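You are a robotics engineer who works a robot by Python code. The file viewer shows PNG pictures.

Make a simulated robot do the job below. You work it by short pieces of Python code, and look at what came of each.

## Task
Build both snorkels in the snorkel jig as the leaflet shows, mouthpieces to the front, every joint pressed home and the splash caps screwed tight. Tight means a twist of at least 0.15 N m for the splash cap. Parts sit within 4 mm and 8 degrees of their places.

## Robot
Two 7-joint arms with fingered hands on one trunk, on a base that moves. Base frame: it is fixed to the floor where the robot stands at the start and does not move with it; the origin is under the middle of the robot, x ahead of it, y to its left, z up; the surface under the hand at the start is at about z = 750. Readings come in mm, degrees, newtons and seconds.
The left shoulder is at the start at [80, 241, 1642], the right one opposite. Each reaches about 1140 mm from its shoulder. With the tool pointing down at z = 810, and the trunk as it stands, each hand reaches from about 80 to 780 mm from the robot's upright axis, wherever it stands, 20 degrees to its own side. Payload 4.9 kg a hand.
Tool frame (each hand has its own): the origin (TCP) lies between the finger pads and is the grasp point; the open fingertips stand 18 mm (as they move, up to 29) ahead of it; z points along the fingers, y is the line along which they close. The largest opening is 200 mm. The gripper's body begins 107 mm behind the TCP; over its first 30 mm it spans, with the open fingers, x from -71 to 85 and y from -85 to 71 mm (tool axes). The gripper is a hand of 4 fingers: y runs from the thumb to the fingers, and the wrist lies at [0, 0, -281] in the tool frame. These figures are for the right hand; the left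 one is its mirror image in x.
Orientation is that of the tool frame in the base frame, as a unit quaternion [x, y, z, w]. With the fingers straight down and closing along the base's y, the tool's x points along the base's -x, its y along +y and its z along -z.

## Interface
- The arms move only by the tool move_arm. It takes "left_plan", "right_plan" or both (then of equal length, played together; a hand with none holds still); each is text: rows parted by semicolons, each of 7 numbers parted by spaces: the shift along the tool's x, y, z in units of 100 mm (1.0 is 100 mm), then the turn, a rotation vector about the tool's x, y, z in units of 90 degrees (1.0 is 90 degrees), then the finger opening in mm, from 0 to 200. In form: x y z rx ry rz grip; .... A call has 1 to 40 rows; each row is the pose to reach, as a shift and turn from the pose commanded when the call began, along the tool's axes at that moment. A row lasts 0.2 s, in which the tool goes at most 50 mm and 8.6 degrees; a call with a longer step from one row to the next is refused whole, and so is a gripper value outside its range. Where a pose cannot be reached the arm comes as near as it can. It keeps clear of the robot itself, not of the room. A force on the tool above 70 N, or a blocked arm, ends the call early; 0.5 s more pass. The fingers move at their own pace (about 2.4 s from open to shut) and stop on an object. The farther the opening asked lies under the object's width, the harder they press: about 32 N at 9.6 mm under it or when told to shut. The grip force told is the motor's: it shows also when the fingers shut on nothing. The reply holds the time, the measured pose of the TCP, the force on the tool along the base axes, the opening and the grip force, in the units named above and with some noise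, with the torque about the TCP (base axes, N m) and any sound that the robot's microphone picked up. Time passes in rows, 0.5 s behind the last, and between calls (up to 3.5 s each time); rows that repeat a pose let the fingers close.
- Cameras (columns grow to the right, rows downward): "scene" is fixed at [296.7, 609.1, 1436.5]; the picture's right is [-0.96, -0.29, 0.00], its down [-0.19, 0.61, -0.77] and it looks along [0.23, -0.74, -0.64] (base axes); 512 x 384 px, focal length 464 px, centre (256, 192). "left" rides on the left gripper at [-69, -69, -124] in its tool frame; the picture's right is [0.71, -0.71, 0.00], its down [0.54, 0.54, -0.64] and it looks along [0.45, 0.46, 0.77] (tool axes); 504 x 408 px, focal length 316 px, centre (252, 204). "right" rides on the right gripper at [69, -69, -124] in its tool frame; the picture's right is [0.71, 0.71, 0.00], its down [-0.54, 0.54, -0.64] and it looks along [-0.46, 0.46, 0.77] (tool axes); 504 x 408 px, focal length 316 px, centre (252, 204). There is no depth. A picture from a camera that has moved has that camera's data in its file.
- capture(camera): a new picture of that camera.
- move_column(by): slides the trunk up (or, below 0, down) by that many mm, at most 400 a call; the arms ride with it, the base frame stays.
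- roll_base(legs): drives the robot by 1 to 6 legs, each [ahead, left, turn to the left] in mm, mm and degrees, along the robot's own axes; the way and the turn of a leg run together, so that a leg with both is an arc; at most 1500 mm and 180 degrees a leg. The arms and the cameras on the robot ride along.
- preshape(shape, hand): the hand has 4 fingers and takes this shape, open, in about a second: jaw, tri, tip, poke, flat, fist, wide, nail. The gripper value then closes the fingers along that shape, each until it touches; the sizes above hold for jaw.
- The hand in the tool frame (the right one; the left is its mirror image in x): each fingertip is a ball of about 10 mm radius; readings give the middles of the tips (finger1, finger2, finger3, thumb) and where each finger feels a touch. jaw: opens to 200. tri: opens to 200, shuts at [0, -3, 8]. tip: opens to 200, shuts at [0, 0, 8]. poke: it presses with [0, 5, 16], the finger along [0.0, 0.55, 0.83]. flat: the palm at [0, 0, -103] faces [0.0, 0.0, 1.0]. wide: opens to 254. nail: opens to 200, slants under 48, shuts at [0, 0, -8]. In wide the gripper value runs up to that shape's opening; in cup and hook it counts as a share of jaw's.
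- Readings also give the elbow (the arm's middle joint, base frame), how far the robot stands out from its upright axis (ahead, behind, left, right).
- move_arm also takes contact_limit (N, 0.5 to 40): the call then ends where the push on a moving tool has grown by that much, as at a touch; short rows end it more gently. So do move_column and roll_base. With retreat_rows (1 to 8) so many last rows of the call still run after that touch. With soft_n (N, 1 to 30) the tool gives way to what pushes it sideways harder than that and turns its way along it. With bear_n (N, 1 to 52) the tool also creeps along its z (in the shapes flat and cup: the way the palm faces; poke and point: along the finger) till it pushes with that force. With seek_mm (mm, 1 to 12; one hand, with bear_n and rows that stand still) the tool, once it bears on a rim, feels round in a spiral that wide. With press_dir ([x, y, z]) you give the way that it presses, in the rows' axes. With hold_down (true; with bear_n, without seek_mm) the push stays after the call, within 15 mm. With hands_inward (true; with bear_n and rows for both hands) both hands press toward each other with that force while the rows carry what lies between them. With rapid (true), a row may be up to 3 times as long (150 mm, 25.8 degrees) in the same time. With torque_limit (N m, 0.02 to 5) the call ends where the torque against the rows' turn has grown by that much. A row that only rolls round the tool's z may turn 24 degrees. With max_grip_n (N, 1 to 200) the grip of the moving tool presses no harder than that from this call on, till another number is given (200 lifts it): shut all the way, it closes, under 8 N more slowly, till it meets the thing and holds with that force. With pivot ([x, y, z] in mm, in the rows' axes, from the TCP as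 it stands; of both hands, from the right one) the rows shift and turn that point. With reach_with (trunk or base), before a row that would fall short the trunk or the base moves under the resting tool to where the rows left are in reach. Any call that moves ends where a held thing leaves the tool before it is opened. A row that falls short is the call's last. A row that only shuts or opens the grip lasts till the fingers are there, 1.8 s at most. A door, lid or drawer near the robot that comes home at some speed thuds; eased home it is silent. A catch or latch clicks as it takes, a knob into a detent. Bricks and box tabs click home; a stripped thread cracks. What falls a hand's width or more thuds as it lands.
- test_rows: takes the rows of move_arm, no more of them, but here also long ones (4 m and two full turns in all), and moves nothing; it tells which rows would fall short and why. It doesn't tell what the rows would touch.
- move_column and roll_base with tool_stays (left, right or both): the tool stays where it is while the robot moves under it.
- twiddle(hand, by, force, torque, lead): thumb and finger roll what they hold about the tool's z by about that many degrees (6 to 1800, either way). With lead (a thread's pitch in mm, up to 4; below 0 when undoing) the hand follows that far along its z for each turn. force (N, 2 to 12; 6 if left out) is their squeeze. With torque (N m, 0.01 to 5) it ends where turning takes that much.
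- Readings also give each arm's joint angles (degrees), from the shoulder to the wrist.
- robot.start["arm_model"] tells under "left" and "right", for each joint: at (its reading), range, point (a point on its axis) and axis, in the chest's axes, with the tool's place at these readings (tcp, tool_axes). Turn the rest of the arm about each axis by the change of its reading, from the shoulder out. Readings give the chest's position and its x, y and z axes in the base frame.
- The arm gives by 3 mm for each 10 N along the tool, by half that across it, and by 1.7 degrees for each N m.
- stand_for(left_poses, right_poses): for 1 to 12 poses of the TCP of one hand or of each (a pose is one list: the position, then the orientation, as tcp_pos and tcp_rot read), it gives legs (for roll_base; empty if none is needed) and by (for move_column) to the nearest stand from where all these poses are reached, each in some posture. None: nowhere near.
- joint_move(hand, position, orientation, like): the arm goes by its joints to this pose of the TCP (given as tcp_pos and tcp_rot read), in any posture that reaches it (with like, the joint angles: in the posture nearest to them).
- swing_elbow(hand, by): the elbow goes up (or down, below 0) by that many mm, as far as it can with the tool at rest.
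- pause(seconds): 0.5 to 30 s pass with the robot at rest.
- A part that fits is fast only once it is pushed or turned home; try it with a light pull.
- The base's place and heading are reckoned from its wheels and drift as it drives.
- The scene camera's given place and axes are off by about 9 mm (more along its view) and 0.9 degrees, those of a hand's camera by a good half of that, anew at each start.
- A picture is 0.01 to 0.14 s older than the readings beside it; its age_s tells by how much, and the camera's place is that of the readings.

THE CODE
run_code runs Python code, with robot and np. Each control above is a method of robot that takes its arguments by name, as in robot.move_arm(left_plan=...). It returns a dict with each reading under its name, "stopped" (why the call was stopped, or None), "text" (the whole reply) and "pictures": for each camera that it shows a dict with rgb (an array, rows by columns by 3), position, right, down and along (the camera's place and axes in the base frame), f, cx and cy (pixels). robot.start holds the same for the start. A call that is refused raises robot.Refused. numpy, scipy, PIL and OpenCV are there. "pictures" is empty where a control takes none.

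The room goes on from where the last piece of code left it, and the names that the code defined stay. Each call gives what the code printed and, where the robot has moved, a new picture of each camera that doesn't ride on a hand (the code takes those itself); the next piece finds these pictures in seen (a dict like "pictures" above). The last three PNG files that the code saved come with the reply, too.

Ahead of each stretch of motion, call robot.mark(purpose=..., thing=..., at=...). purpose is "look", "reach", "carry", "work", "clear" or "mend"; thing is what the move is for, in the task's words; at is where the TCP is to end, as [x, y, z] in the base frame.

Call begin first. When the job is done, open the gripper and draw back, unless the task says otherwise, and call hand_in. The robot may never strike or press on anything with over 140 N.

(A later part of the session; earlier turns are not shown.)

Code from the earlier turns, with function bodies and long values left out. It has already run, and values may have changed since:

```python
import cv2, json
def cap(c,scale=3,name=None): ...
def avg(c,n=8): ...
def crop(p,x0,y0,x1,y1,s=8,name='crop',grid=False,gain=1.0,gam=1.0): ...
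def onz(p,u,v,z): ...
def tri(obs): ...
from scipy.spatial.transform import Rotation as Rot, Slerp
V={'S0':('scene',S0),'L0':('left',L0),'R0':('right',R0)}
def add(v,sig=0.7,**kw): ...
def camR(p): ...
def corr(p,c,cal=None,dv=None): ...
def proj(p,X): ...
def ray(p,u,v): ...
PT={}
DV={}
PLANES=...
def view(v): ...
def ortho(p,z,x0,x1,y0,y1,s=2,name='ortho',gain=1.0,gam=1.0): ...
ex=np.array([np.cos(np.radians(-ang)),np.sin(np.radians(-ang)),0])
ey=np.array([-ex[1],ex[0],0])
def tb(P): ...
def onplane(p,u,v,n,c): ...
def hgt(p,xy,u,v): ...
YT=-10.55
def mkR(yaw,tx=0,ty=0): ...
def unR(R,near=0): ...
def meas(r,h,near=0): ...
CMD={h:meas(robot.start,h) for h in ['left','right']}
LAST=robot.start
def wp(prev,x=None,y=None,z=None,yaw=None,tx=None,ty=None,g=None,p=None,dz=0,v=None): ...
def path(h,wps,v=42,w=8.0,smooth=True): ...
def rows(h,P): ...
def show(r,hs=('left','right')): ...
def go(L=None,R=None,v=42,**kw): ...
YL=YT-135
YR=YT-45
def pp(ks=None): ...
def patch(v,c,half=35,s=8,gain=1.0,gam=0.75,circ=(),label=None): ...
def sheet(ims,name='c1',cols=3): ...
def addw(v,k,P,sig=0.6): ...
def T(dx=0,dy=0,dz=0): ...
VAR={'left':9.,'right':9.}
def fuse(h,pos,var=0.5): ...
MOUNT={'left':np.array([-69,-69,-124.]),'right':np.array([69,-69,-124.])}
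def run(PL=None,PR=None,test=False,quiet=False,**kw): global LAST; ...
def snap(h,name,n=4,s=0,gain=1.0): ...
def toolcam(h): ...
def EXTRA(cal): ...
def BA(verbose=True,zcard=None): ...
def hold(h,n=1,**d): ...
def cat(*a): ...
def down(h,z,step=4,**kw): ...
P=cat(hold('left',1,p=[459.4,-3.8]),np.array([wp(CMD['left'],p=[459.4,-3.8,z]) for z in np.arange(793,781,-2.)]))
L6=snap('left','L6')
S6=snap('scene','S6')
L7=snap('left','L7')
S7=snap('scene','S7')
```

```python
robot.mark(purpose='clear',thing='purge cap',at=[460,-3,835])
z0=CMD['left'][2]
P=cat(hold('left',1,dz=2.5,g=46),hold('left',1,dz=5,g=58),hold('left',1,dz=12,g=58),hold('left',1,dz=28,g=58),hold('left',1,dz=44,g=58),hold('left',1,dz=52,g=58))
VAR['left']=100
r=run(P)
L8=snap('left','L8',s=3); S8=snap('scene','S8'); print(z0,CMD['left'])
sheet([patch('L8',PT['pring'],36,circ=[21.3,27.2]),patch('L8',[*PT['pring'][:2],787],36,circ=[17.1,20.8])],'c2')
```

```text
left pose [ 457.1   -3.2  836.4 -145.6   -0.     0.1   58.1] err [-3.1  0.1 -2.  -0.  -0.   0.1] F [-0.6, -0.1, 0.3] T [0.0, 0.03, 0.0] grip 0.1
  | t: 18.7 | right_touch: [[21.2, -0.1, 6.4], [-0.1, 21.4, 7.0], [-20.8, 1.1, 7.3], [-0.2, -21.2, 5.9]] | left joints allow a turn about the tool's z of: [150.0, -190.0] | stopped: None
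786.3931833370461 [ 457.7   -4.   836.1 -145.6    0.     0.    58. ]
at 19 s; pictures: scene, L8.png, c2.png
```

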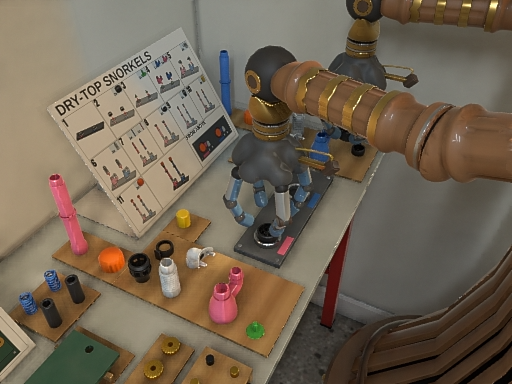

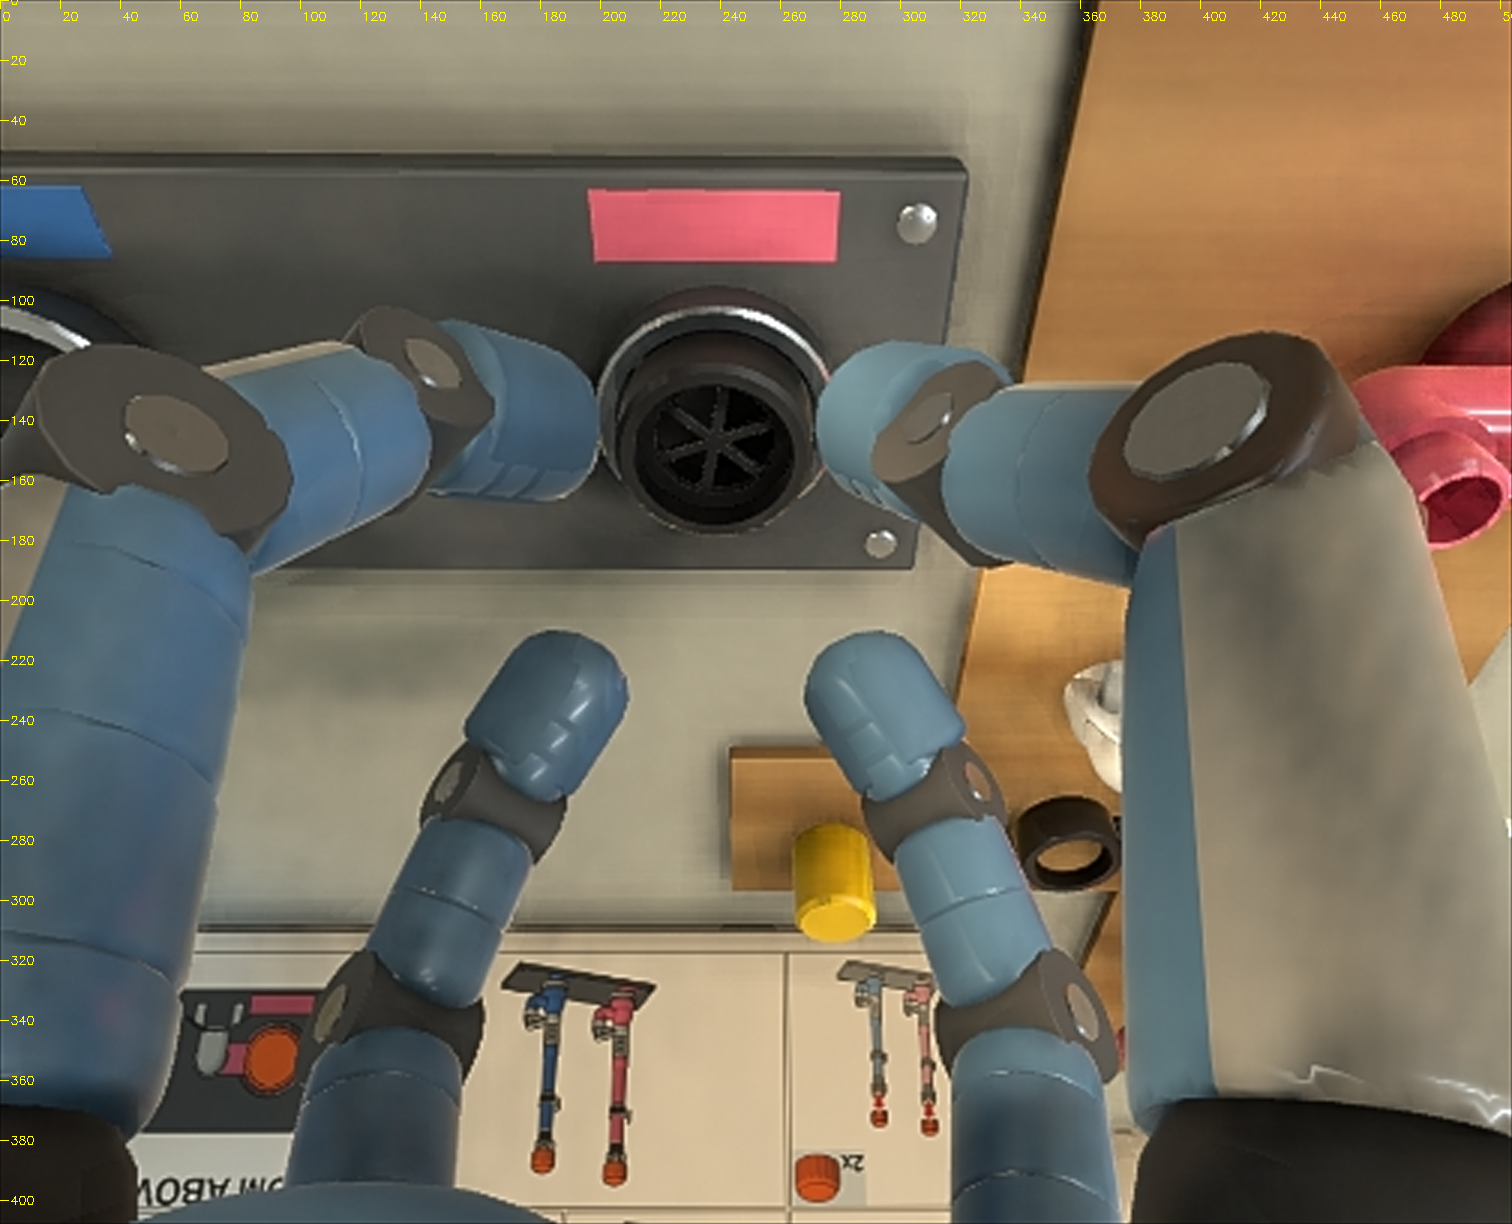

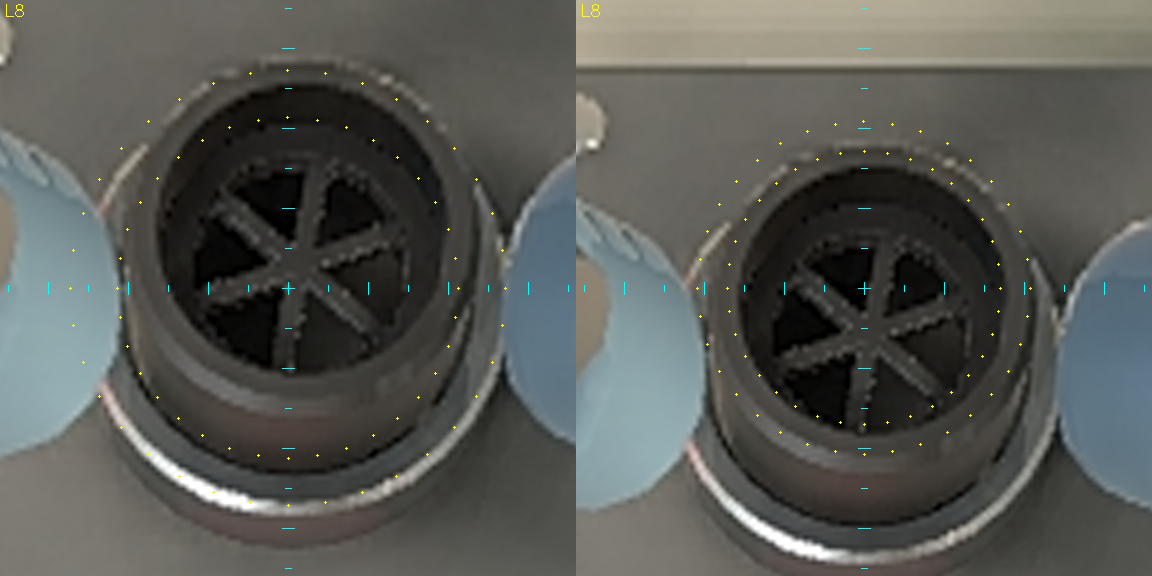

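```python
add('L8',sig=0.4,sFL=(305.6,74.5),sBL=(293.4,181.1),lp1=(196,63.3),lp2=(280,64),lp3=(278.7,87.5),lp4=(198.2,87.1))
add('L4',sig=0.4,lp1=(201.2,52.3),lp2=(278,53),lp3=(277,75.3),lp4=(203.1,74.9))
add('L5',sig=0.4,lp3=(150+538/4,90+88/4),lp4=(150+148/4,90+87/4))
addw('L8','pring',PT['pring']+T(-1.3,-0.6),0.5)
PLANES['label']=['lp1','lp2','lp3','lp4','lb1','lb2','lb3','lb4']
s=BA(); pp(['pring','bring','lp1','lp2','lp3','lp4','pvalve','bvalve','pbody','pbranch'])
def hand_ortho(p,m,ang,s=4):
    # picture of the radial plane of the finger that points to base azimuth ang
    e=np.array([np.cos(np.radians(ang)),np.sin(np.radians(ang)),0]); rr=np.arange(140,-140,-1/s); zz=np.arange(330,-30,-1/s)
    Z,Rr=np.meshgrid(zz,rr,indexing='ij'); X=m[:3]+Rr[...,None]*e+Z[...,None]*np.array([0,0,1.])
    uv=(proj(p,X)-.5).astype(np.float32); o=cv2.remap(p['rgb'].astype(np.float32),uv[...,0],uv[...,1],cv2.INTER_CUBIC); o=np.ascontiguousarray((255*(np.clip(o*1.2,0,255)/255)**.8).astype(np.uint8))
    for r_ in range(-120,121,20):
        cv2.putText(o,str(r_),(int((140-r_)*s)-8,o.shape[0]-5),0,.4,(255,255,0),1)
        for z in range(-20,330,20): cv2.circle(o,(int((140-r_)*s),int((330-z)*s)),1,(0,255,255),-1)
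    for z in range(-20,330,20): cv2.putText(o,str(z),(2,int((330-z)*s)+4),0,.4,(255,255,0),1)
    return o
sheet([hand_ortho(view('S7'),np.array([459.9,-2.9,791.5]),YT+45,3),hand_ortho(view('S8'),CMD['left'],YT+45,3)],'c1')
```

```text
cost 34.3167859000231 n 117
scene [-8.41  6.62 -2.64 -0.91  0.7   0.38]
left [ 6.95 -4.67 -2.94 -0.19  0.32  0.13]
right [ 0.67  0.94 -2.66 -0.52 -0.25  0.09]
L0 rms 0.35 [-0.46 -0.3   0.37 -0.02  0.06  0.04] {}
L1 rms 0.39 [ 0.35 -0.7   0.35 -0.06 -0.03 -0.02] {}
L2 rms 0.06 [-0.19  0.04 -0.16  0.01  0.03 -0.  ] {}
L4 rms 0.13 [ 0.08 -0.19 -0.01 -0.03 -0.01  0.01] {}
L5 rms 0.20 [-0.53  0.15 -0.45  0.01  0.09 -0.01] {}
L8 rms 0.15 [ 0.41  0.36  0.4   0.05 -0.09  0.02] {}
R0 rms 0.18 [ 0.44 -0.54 -0.09 -0.04 -0.04 -0.08] {}
R1 rms 0.42 [ 0.17  0.25  0.04  0.02 -0.03  0.05] {'bcage': [-0.1, 1.4]}
R2 rms 0.06 [-0.1   0.2  -0.1   0.02  0.02  0.01] {}
S0 rms 0.36 [ 0.  0. -0.  0.  0. -0.] {}
pring [459.4  -4.4 772.1] [452.5  79.8 772.1]
bring [ 431.5 -150.7  772.1] [451.8 -69.2 772.1]
lp1 [408.5 -20.  762.9] [405.3  55.1 762.9]
lp2 [418.   28.9 762.9] [405.6 104.9 762.9]
lp3 [431.8  26.4 762.9] [419.6 105.  762.9]
lp4 [422.4 -22.9 762.9] [419.4  54.8 762.9]
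pvalve [425.  198.5 777.2] [381.5 272.9 777.2]
bvalve [ 567.1 -304.1  777.1] [ 613.2 -195.2  777.1]
pbody [487.7 179.5 821.7] [446.6 265.7 821.7]
pbranch [478.9 132.2 814.2] [446.6 217.6 814.2]
at 19 s; pictures: c1.png
```

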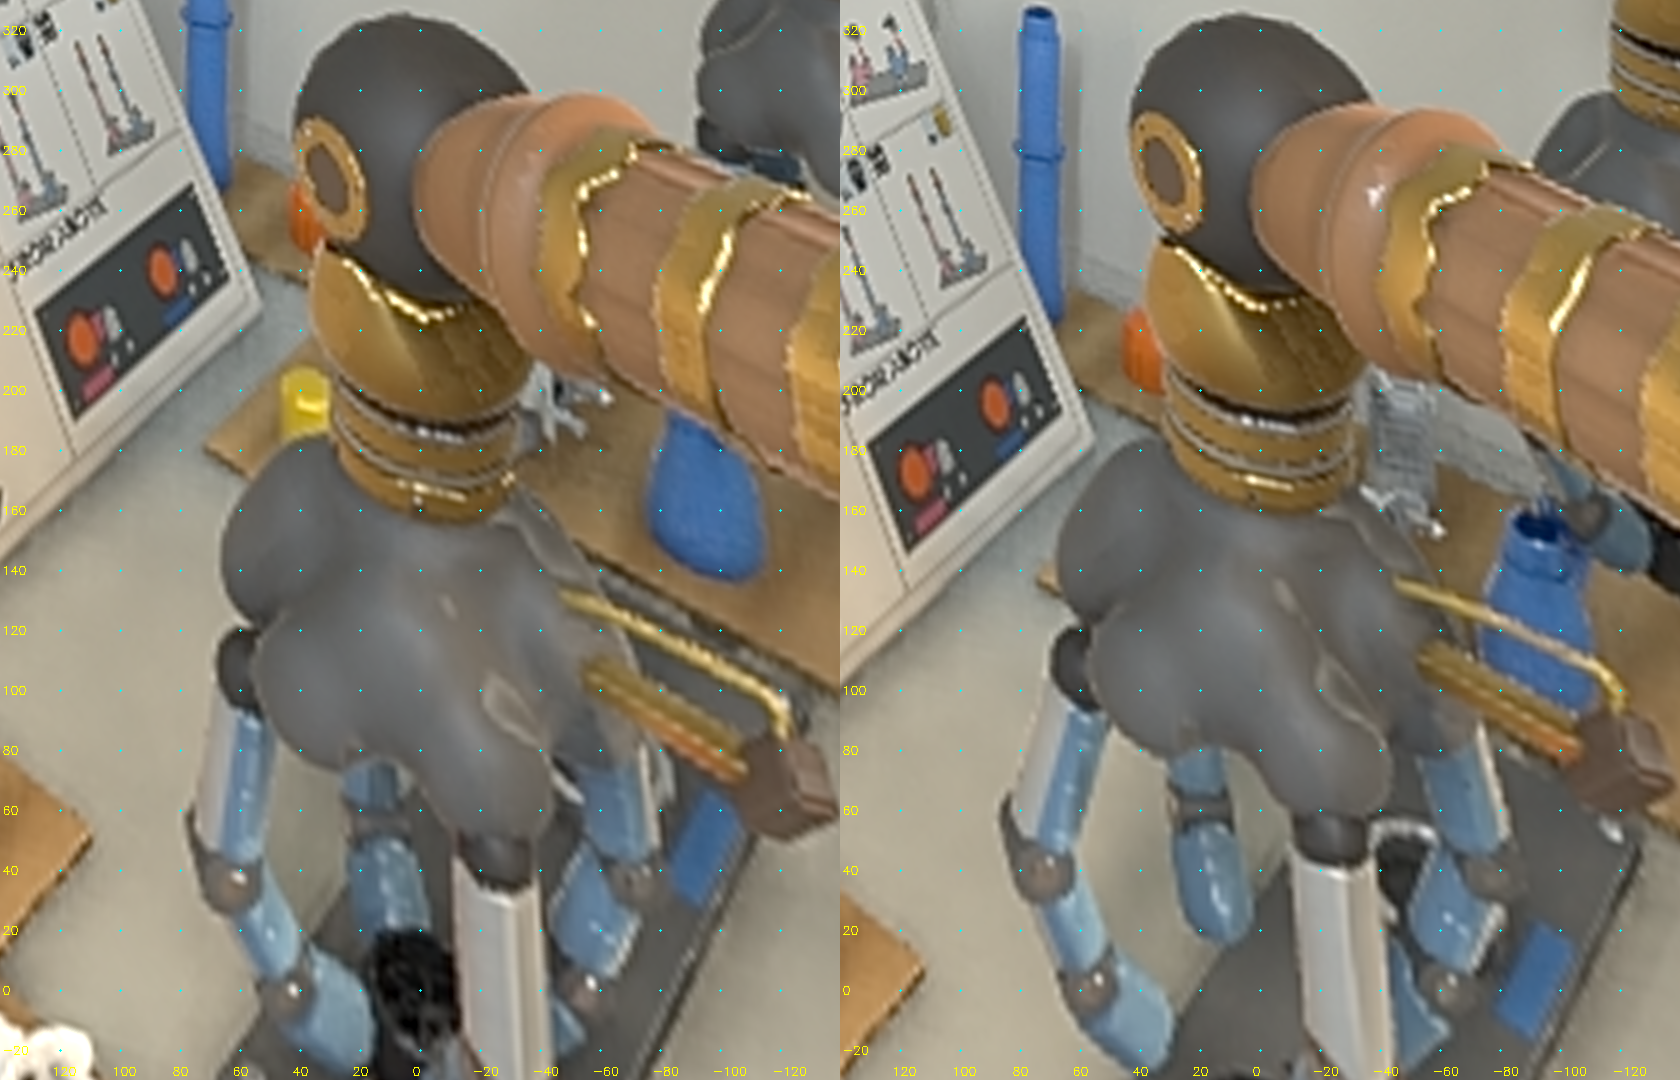

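```python
S=view('S0'); ZC=PT['cLfr'][2]; print('card',ZC)
def fb(x,y,z=0): return x*ex+y*ey+np.array([0,0,z])
pp(['pflex','bflex','pcage','bcage','bcap','bfloat','bbody','lfL','lfR'])
POS={k:PT[k].copy() for k in ['pbody','bbody','pflex','bflex','pcage','bcage','bcap','bfloat','pvalve','bvalve']}
POS['pcap']=onz(S,111.5,255.5,PT['bcap'][2]); POS['pfloat']=tri([(S,183,214),(view('L8'),278.5,306)])[0]
POS['pclip']=tri([(S,165,246.5),(view('L1'),236,283),(view('L8'),356.5,286)])[0]; POS['bclip']=tri([(S,358.5,147.5),(view('R1'),177.3,86.5)])[0]
POS['pbar']=tri([(S,55.2,177.3)]+[(view('L1'),287,460)])[0]
pb=onz(view('L1'),282.3,332.5,ZC); bb=onz(view('R0'),98,118,ZC)
POS['pbar']=np.r_[pb[:2],hgt(S,pb,55.2,177.3)[0]]; POS['bbar']=np.r_[bb[:2],hgt(S,bb,223.8,52)[0]]
POS['pmouth']=onz(view('L0'),332,37,ZC+8); POS['bmouth']=onz(view('R0'),291,60,ZC+8)
for k,v in POS.items(): print(k,v,tb(v))
c=tb(onz(S,338,313.2,0))[1]; P=onplane(S,360,306.8,ey,c); print('skirt',c,'wall',tb(onz(S,360,300.5,P[2])))
print('table edge',[tb(onz(view('R0'),*uv,ZC-3)) for uv in [(143,0),(100,43),(45,94)]],tb(onz(view('R1'),89,5,ZC-3)))
def cyl(c,prof):
    out=[]
    for (r0,z0),(r1,z1) in zip(prof[:-1],prof[1:]):
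        n=max(2,int(np.hypot(r1-r0,z1-z0)/3)+1)
        for t in np.linspace(0,1,n):
            r=r0+(r1-r0)*t; a=np.linspace(0,2*np.pi,max(4,int(r*2)),endpoint=False)
            out.append(np.c_[c[0]+r*np.cos(a),c[1]+r*np.sin(a),np.full(len(a),c[2]+z0+(z1-z0)*t)])
    return np.vstack(out)
def tube(a,b,r):
    d=(b-a)/np.linalg.norm(b-a); u=np.cross(d,[0,0,1.]); u/=np.linalg.norm(u); w=np.cross(d,u); t=np.linspace(0,2*np.pi,24,endpoint=False)
    return np.vstack([a+(b-a)*s+r*(np.outer(np.cos(t),u)+np.outer(np.sin(t),w)) for s in np.linspace(0,1,14)])
def cloud(kind,c):
    c=np.asarray(c,float)
    if kind=='body': return np.vstack([cyl(c,[(24,0),(24,22),(15,54),(12.5,54),(12.5,69)]),tube(c+T(0,0,32),c+T(0,-48,32),13),cyl(c+T(0,-48),[(13,25),(13,48),(11,48),(11,61)])])
    if kind=='mouth': return np.vstack([cyl(c,[(14,0),(14,34),(0,42)]),tube(c+T(0,0,29),c+T(-30,0,29),13),tube(c+T(-36,27,29),c+T(-36,-27,29),14),tube(c+T(-48,17,29),c+T(-48,-17,29),5)])
    pr={'flex':[(15.5,0),(15.5,65),(12.5,65),(12.5,79)],'cage':[(14,0),(14,18),(20,22),(20,49)],'cap':[(23,0),(23,27),(0,27)],'float':[(11.5,0),(11.5,34),(0,34)],
        'clip':[(17.5,0),(17.5,15)],'bar':[(15.5,0),(15.5,20),(14,20),(14,97),(17,98),(17,102),(14,102),(14,168),(12,168),(12,182)],'valve':[(15,0),(15,3),(3.5,3),(3.5,24)],'peg':[(12,0),(12,10),(0,10)],'purge':[(21,0),(21,25)]}[kind]
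    return cyl(c,pr)
WORLD={k:cloud(k[1:],[v[0],v[1],ZC]) for k,v in POS.items()}
WORLD['peg1']=cloud('peg',fb(613,-234,ZC)); WORLD['peg2']=cloud('peg',fb(613,-308,ZC))
WORLD['leaf']=np.array([fb(687+140*t,y,750+262*t) for t in np.linspace(0,1,60) for y in np.linspace(-230,193,86)])
WALL=-382
def handcaps(h,w):
    rt=w[6]/2+10; j2=np.interp(rt,[10,27.5,39,110],[54,66,74,98]); j3=np.interp(rt,[10,27.5,39,110],[28,46,59,108]); h2=np.interp(rt,[10,39,110],[46,48,62]); h3=np.interp(rt,[10,39,110],[9,10,19])
    caps=[]
    for e in np.array([[1,0,0],[0,1,0],[-1,0,0],[0,-1,0.]]):
        pts=[e*56+[0,0,-107],e*j2+[0,0,-h2],e*j3+[0,0,-h3],e*rt+[0,0,8]]
        caps+=[(pts[0],pts[1],13),(pts[1],pts[2],13),(pts[2],pts[3],12)]
    for a in np.radians(np.arange(0,360,30)): caps.append((np.array([50*np.cos(a),50*np.sin(a),-122]),np.array([50*np.cos(a),50*np.sin(a),-146]),19))
    caps+=[(np.array([0,0,-143.]),np.array([0,0,-281.]),42),(MOUNT[h]*1.,MOUNT[h]*[1.15,1.15,1.1],18)]
    R=mkR(*w[3:6]); return [(w[:3]+R.apply(a),w[:3]+R.apply(b),r) for a,b,r in caps]
def clear(h,w,skip=(),lim=15):
    caps=handcaps(h,w); res={}
    for k,C in WORLD.items():
        if k in skip: continue
        C=C[np.linalg.norm(C[:,:2]-w[:2],axis=1)<170]
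        if not len(C): continue
        m=1e9
        for a,b,r in caps:
            d=b-a; t=np.clip((C-a)@d/(d@d),0,1); m=min(m,np.linalg.norm(C-a-t[:,None]*d,axis=1).min()-r)
        if m<lim: res[k]=round(m,1)
    m=min(min(a@ey,b@ey)-r for a,b,r in caps)-WALL
    if m<lim: res['wall']=round(m,1)
    return {k:float(v) for k,v in res.items()}
def clearpath(h,P,skip=(),lim=12):
    res={}; Q=np.vstack([CMD[h],P]); Q=np.vstack([Q,(Q[1:]+Q[:-1])/2])
    for w in Q:
        for k,v in clear(h,w,skip,lim).items(): res[k]=min(res.get(k,99),v)
    return res
for h,k,Y in [('left','pvalve',YL),('right','bvalve',YR)]:
    for dy in [-45,-30,-15,0,15,30]:
        print(k,dy,clear(h,np.array([*POS[k][:2],780,Y+dy,0,0,22]),[k]))
```

```text
card 753.4474112336572
pflex [592.5 161.5 832.2] [553.  267.2 832.2]
bflex [ 486.2 -401.3  832.2] [ 551.4 -305.6  832.2]
pcage [656.6 149.  802. ] [618.2 266.7 802. ]
bcage [ 551.8 -378.5  802. ] [ 611.7 -271.1  802. ]
bcap [ 619.1 -428.3  780.9] [ 687.1 -307.8  780.9]
bfloat [ 577.5 -262.9  787.4] [ 615.9 -152.7  787.4]
bbody [ 411.2 -313.4  821.9] [ 461.6 -232.9  821.9]
lfL [710.   61.5 755.3] [686.8 190.4 755.3]
lfR [ 631.8 -351.5  753.9] [ 685.4 -229.9  753.9]
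pbody [487.7 179.5 821.7] [446.6 265.7 821.7]
bbody [ 411.2 -313.4  821.9] [ 461.6 -232.9  821.9]
pflex [592.5 161.5 832.2] [553.  267.2 832.2]
bflex [ 486.2 -401.3  832.2] [ 551.4 -305.6  832.2]
pcage [656.6 149.  802. ] [618.2 266.7 802. ]
bcage [ 551.8 -378.5  802. ] [ 611.7 -271.1  802. ]
bcap [ 619.1 -428.3  780.9] [ 687.1 -307.8  780.9]
bfloat [ 577.5 -262.9  787.4] [ 615.9 -152.7  787.4]
pvalve [425.  198.5 777.2] [381.5 272.9 777.2]
bvalve [ 567.1 -304.1  777.1] [ 613.2 -195.2  777.1]
pcap [722.2 136.8 780.9] [684.9 266.7 780.9]
pfloat [637.1  -1.3 785.9] [626.6 115.3 785.9]
pclip [642.4  78.7 769.8] [617.1 195.  769.8]
bclip [ 321.9 -359.9  770.6] [ 382.4 -294.9  770.6]
pbar [815.3 121.4 930.5] [779.3 268.6 930.5]
bbar [ 701.5 -444.5  934.8] [ 771.  -308.6  934.8]
pmouth [580.8  90.3 761.4] [554.5 195.  761.4]
bmouth [ 497.1 -334.4  761.4] [ 549.9 -237.7  761.4]
skirt -362.99736287013855 wall [ 302.9 -388.6   83.4]
table edge [array([ 639. , -360.8,  750.4]), array([ 703.4, -359.8,  750.4]), array([ 798.5, -361.1,  750.4])] [ 327.5 -356.2  750.4]
pvalve -45 {'pbody': -12.2}
pvalve -30 {'pbody': -2.3}
pvalve -15 {'pbody': 7.2}
pvalve 0 {'pbody': 5.0}
pvalve 15 {'pbody': -0.6}
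pvalve 30 {'pbody': -12.0}
bvalve -45 {'bcage': -5.2, 'bfloat': -11.1, 'peg1': -1.6}
bvalve -30 {'bcage': -0.8, 'bfloat': -10.1, 'bmouth': 12.5, 'peg1': -0.7}
bvalve -15 {'bcage': 9.6, 'bfloat': -0.5, 'bmouth': 7.9, 'peg1': 2.3}
bvalve 0 {'bfloat': 4.7, 'bmouth': 9.4, 'peg1': 6.3}
bvalve 15 {'bcage': 7.8, 'bfloat': -5.2, 'peg1': 2.0}
bvalve 30 {'bcage': -1.9, 'bfloat': -11.1, 'peg1': -0.7}
at 19 s; pictures: none, as the robot has not moved
```

```python
WALL=-386
def adopt(v):
    h,p=V[v]
    if p['last'] is LAST:
        d=view(v)['position']-corr(p,h)['position']; CMD[h][:3]+=d+(Rot.from_rotvec(np.radians(DV[v][3:])).apply(-mkR(*CMD[h][3:6]).apply(MOUNT[h]))+mkR(*CMD[h][3:6]).apply(MOUNT[h])); VAR[h]=min(VAR[h],0.1)
adopt('L8')
del WORLD['pvalve'],WORLD['bvalve']
PL=path('left',[dict(p=[452,50,862]),dict(p=[432,170,868]),dict(p=[*POS['pvalve'][:2],850],yaw=YL-8,g=22)],38)
PR=path('right',[dict(p=[410,-190,868],v=22),dict(p=[*PT['bring'][:2],852],v=20)])
print(clearpath('left',PL),clearpath('right',PR),len(PL),len(PR))
robot.mark(purpose='carry',thing='purge cap',at=[*PT['bring'][:2],852])
r=run(PL,PR)
L9=snap('left','L9');R9=snap('right','R9',s=3,gain=1.4); print(CMD)
sheet([patch('R9',PT['bring'],36,circ=[21.3,27.2]),patch('R9',[*CMD['right'][:2],CMD['right'][2]-1],36,circ=[17.1,20.8]),patch('L9',POS['pvalve'],36)],'c2')
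```

```text
{} {} 9 10
left pose [ 424.8  199.4  850.4 -153.8   -0.1    0.1   24.6] err [-0.2  0.9  0.4 -0.2 -0.1  0.1] F [0.5, 0.5, -0.1] T [0.01, -0.03, 0.02] grip 1.8
right pose [ 430.4 -151.7  853.1  -55.7   -0.     0.2   42.1] err [-1.1 -1.   1.1 -0.1 -0.   0.2] F [-0.5, 0.2, -0.2] T [0.02, -0.01, -0.01] grip 21.9
  | t: 21.2 | right_touch: [[21.4, 0.0, 7.3], [0.3, 20.9, 6.9], [-21.4, 0.0, 6.7], [-0.3, -21.3, 5.6]] | left joints allow a turn about the tool's z of: [120.0, -240.0] | right joints allow a turn about the tool's z of: [260.0, -150.0] | stopped: None
{'left': array([ 425. ,  199.3,  850.1, -153.6,    0. ,    0. ,   22. ]), 'right': array([ 431.4, -151.6,  852.7,  -55.5,    0. ,    0. ,   28. ])}
at 21 s; pictures: scene, R9.png, c2.png
```

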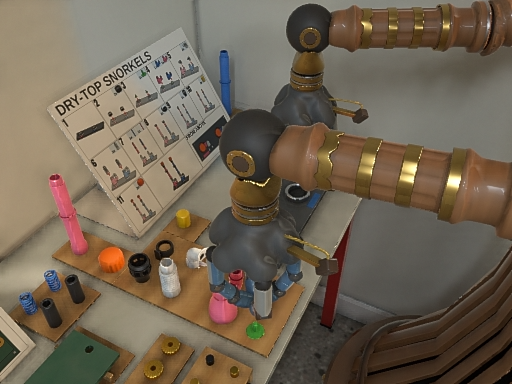

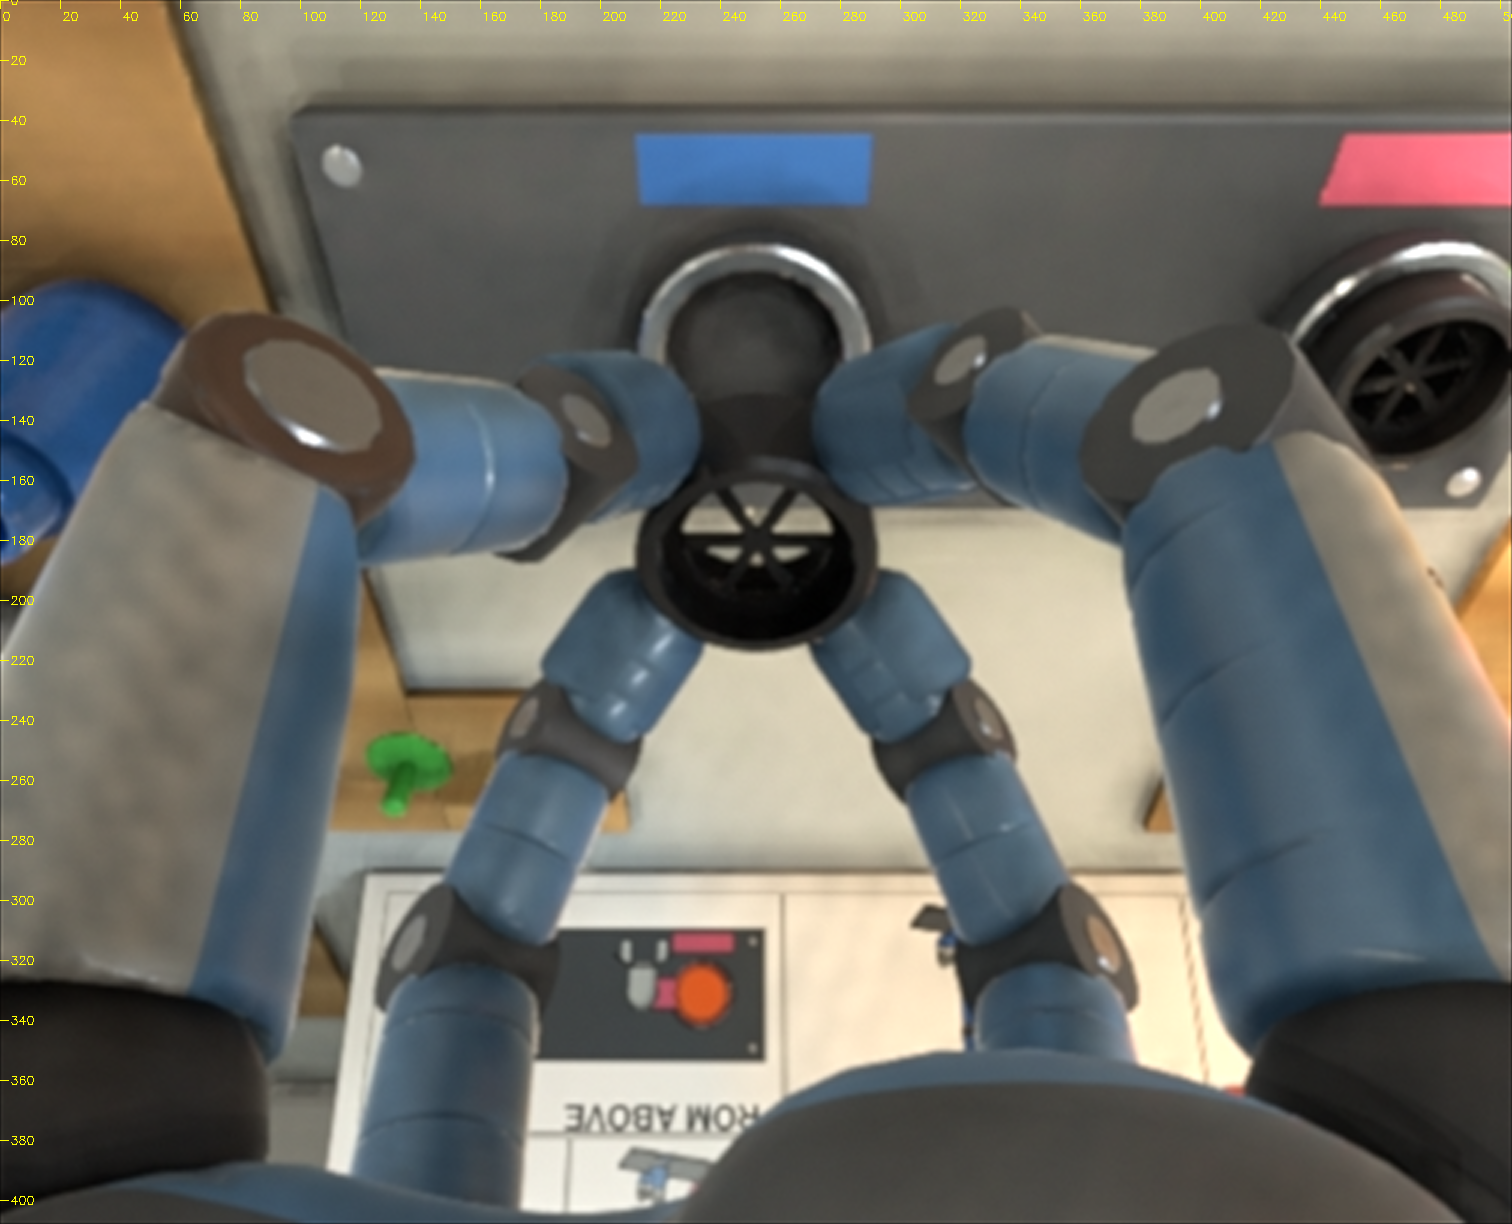

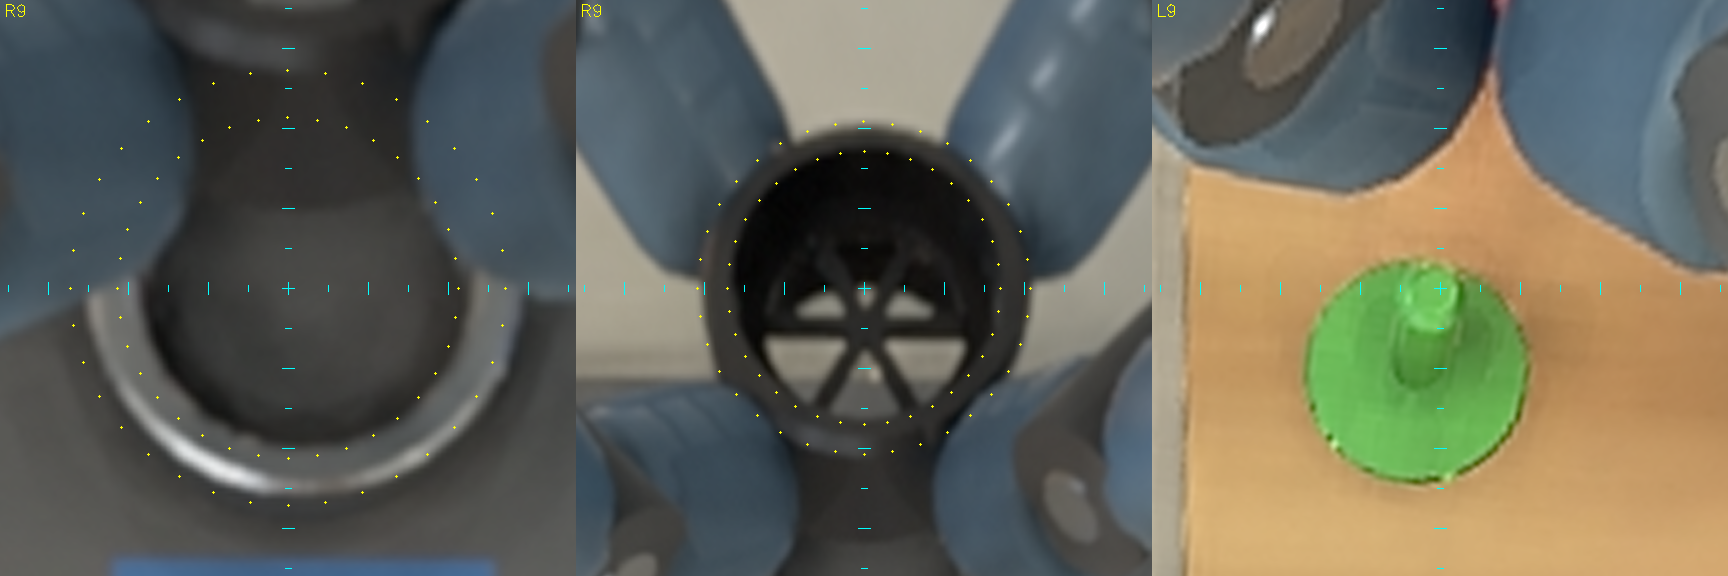

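```python
add('R9',sig=0.4,lb1=(212,44.7),lb2=(290.7,44.7),lb3=(289.7,68.5),lb4=(213.5,68.3),lp1=(448.3,44.7),lp4=(439.8,68.5),sFR=(114,55.3),sBL=(487.8,160.5),lfR=(121.7,290.7,1),bvalve=(131.5,267.7,.7),cR1=(210,277,1))
add('L4',sig=0.5,lb2=(47,52),lb3=(56,74)); add('L8',sig=0.5,lb2=(27,62.3),lb3=(37.3,85.8))
ringobs=PT['bring']+T(1.7,-2.0); addw('R9','bring',ringobs,0.3); print('rel',tb(ringobs-CMD['right'][:3]))
addw('L9','pvalve',POS['pvalve']+T(-0.7,1.4),0.5)
s=BA(); adopt('R9'); adopt('L9'); pp(['pring','bring','pvalve','bvalve']); print('rel',tb(PT['bring']-CMD['right'][:3]),CMD)
tg=PT['bring']+T(-0.4,0.2)
robot.mark(purpose='carry',thing='purge cap',at=[*tg[:2],793])
r=go(R=[dict(p=[*tg[:2],830]),dict(z=805)],v=22); print('left width',r['left_gripper_width'],r['left_grasp_force'],r['left_fingertips'])
R10=snap('right','R10'); print(CMD['right'])
sheet([patch('R10',PT['bring'],36,circ=[21.3,27.2]),patch('R10',[*CMD['right'][:2],CMD['right'][2]-1],36,circ=[17.1,20.8]),crop(R10,160,40,350,230,3,'t',True,gam=.7)],'c2')
```

```text
rel [  1.6  -1.1 -80.6]
cost 45.81759045900753 n 134
scene [-9.14  6.86 -2.98 -0.96  0.76  0.34]
left [ 6.89 -5.93 -1.95 -0.26  0.33  0.03]
right [ 0.49  0.24 -2.71 -0.43 -0.18  0.07]
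L0 rms 0.37 [-0.42 -0.36  0.49 -0.03  0.06  0.03] {}
L1 rms 0.38 [ 0.25 -0.62  0.47 -0.05 -0.02 -0.03] {}
L2 rms 0.05 [-0.16  0.02 -0.13  0.    0.02 -0.  ] {}
L4 rms 0.14 [ 0.22 -0.16  0.06 -0.04 -0.03  0.02] {}
L5 rms 0.21 [-0.29  0.13 -0.49  0.01  0.07 -0.  ] {}
L8 rms 0.16 [ 0.66  0.34  0.3   0.06 -0.11  0.04] {}
L9 rms 0.11 [-0.07 -0.23  0.01 -0.03  0.01 -0.02] {}
R0 rms 0.39 [ 0.63 -0.49 -0.07 -0.03 -0.05 -0.14] {'sFR': [0.9, -1.7]}
R1 rms 0.43 [ 0.18  0.05 -0.09 -0.01 -0.02  0.01] {'bcage': [-0.3, 1.5]}
R2 rms 0.08 [-0.27  0.08 -0.21  0.01  0.04  0.  ] {}
R9 rms 0.32 [-0.31  0.54  0.05  0.07  0.02  0.12] {}
S0 rms 0.38 [ 0.  0. -0.  0.  0. -0.] {}
pring [459.1  -4.3 771.8] [452.1  79.8 771.8]
bring [ 431.3 -151.7  771.9] [451.8 -70.2 771.9]
pvalve [424.8 199.2 774.8] [381.2 273.6 774.8]
bvalve [ 567.2 -304.   774.7] [ 613.3 -195.1  774.7]
rel [  0.4  -0.9 -80.8] {'left': array([ 424.9,  199. ,  850.1, -153.6,    0. ,    0. ,   22. ]), 'right': array([ 431.1, -150.7,  852.7,  -55.5,    0. ,    0. ,   28. ])}
right pose [ 430.7 -151.1  805.5  -55.7   -0.     0.2   42.1] err [-0.3  0.3  0.5 -0.1 -0.   0.2] F [0.3, 0.1, 0.1] T [0.01, -0.04, 0.02] grip 22.0
  | t: 22.6 | right_touch: [[20.8, 0.2, 6.8], [0.4, 21.2, 7.3], [-21.5, -0.5, 6.7], [-0.2, -21.5, 5.7]] | right joints allow a turn about the tool's z of: [200.0, -150.0] | stopped: None
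left width 22.1 0.1 [[-20.5, -0.2, 8.4], [-0.1, 21.0, 8.0], [19.9, -0.3, 8.4], [-0.2, -20.4, 8.0]]
[ 430.7 -151.3  804.9  -55.5    0.     0.    28. ]
at 23 s; pictures: scene, t.png, c2.png
```

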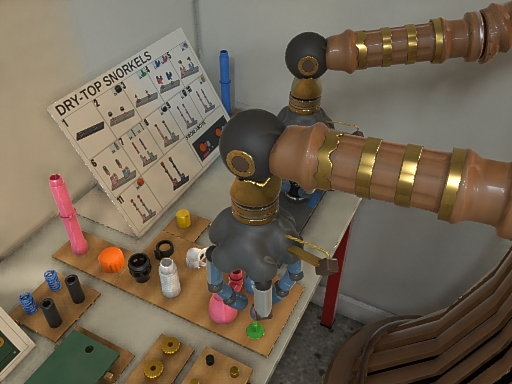

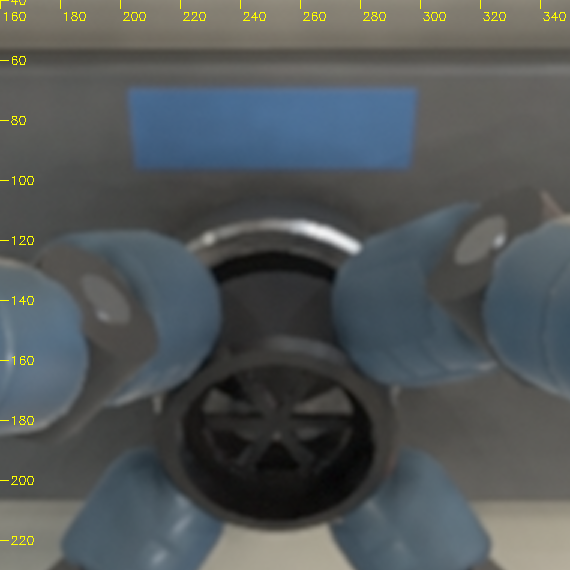

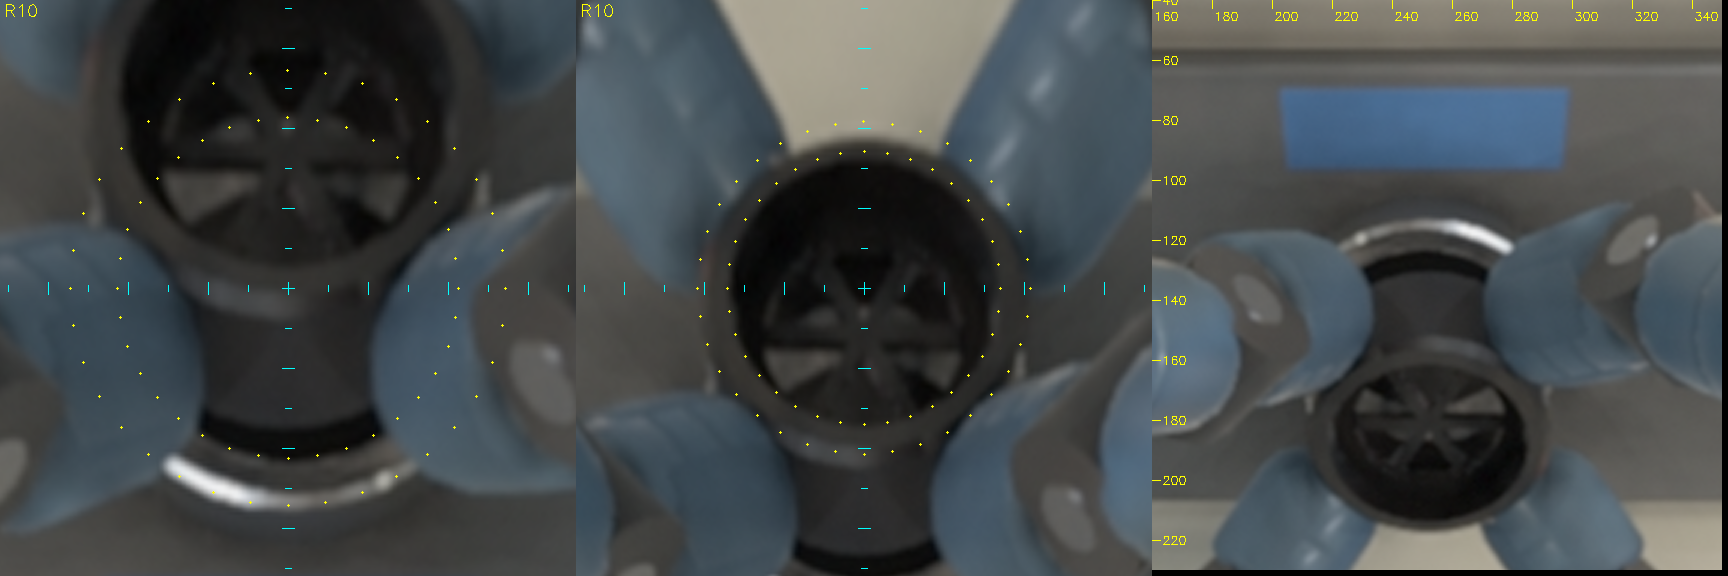

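```python
def st(r,h):
    print('  ',h,'tips',r[h+'_fingertips'],'touch',r.get(h+'_touch'))
def show(r,hs=('left','right')):
    for h in hs:
        m=meas(r,h,CMD[h][3]); print(h,'pose',np.array2string(m,precision=1),'err',np.array2string((m-CMD[h])[:3],precision=1),'F',r[h+'_force'],r.get(h+'_mean force',''),'T',r[h+'_ft_torque'],'grip',r[h+'_grasp_force'],'touch',r.get(h+'_touch'))
    ex_=[l for l in r['text'].split('\n') if not l.startswith(('left_','right_','trunk travel','robot x','stands out','chest','left joints allow','right joints allow'))]
    print('  |',' | '.join(ex_))
r=down('right',792.5,3,contact_limit=5)
R11=snap('right','R11')
sheet([patch('R11',PT['bring'],36,circ=[21.3,27.2]),crop(R11,160,40,350,230,3,'t',True,gam=.7)],'c2')
```

```text
right pose [ 430.8 -151.7  792.9  -55.7    0.     0.    42.1] err [ 0.1 -0.4  0.4] F [0.7, 0.6, -0.1]  T [0.0, -0.02, -0.02] grip 22.0 touch [[20.6, -0.7, 6.9], [0.5, 21.3, 7.4], [-20.8, -0.4, 5.8], [0.4, -20.9, 5.5]]
  | t: 24.1
at 24 s; pictures: scene, t.png, c2.png
```

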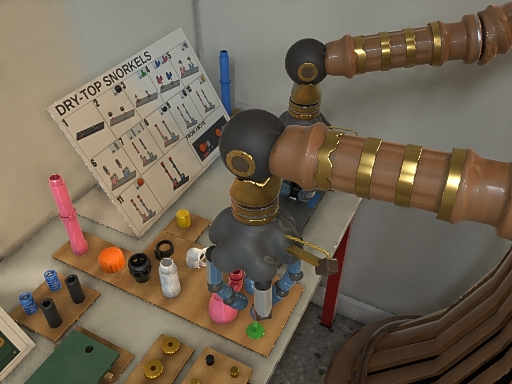

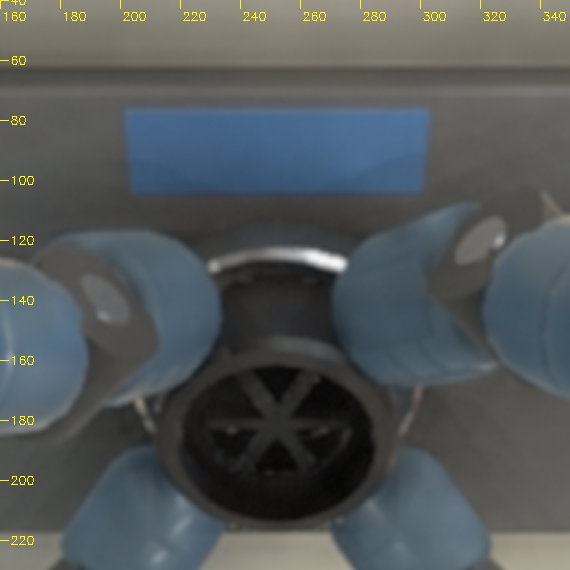

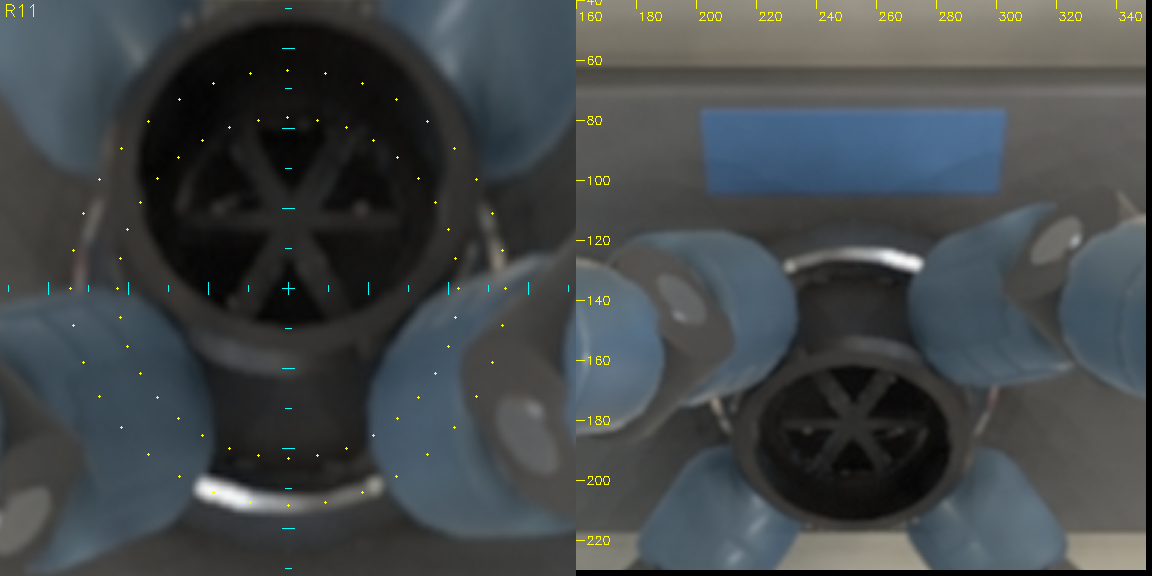

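```python
WORLD['ppurge']=cloud('purge',[*PT['pring'][:2],762]); 
POS['pvalve']=PT['pvalve'].copy();POS['bvalve']=PT['bvalve'].copy()
CMD['right'][6]=40
PR=cat(hold('right',1,g=52),path('right',[dict(dz=6,g=56),dict(dz=40),dict(p=[480,-205,862],g=45),dict(p=[*POS['bvalve'][:2],850],g=20)],36))
PL=path('left',[dict(p=[*POS['pvalve'][:2],815],g=20),dict(z=779,v=10)],14)
print(clearpath('left',PL),clearpath('right',PR),len(PL),len(PR))
robot.mark(purpose='reach',thing='purge valves',at=[*POS['pvalve'][:2],779])
r=run(PL,PR)
L12=snap('left','L12');R12=snap('right','R12'); print(CMD)
sheet([crop(L12,160,100,320,260,4,'t',True,gam=.8),crop(R12,170,60,330,220,4,'t',True,gam=.7)],'c1')
sheet([patch('L12',POS['pvalve'],36),patch('R12',POS['bvalve'],36),patch('R12',[*POS['bvalve'][:2],ZC+2],36,circ=[15])],'c2')
```

```text
{'pbody': 8.8} {} 9 11
left pose [ 423.8  199.8  779.4 -153.7   -0.1    0.1   21.6] err [-1.   0.6  0.4] F [0.1, 0.3, 0.8]  T [0.01, 0.03, 0.01] grip 0.2 touch None
right pose [ 567.3 -304.2  849.3  -55.7    0.2    0.    22.3] err [ 0.1 -0.2 -0.7] F [-0.3, -0.9, -0.1]  T [0.01, 0.0, 0.01] grip 15.2 touch None
  | t: 26.8
{'left': array([ 423.5,  200.6,  779.4, -153.6,    0. ,    0. ,   20. ]), 'right': array([ 566.8, -304.2,  850. ,  -55.5,    0. ,    0. ,   20. ])}
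at 27 s; pictures: scene, t.png, c1.png, c2.png
```

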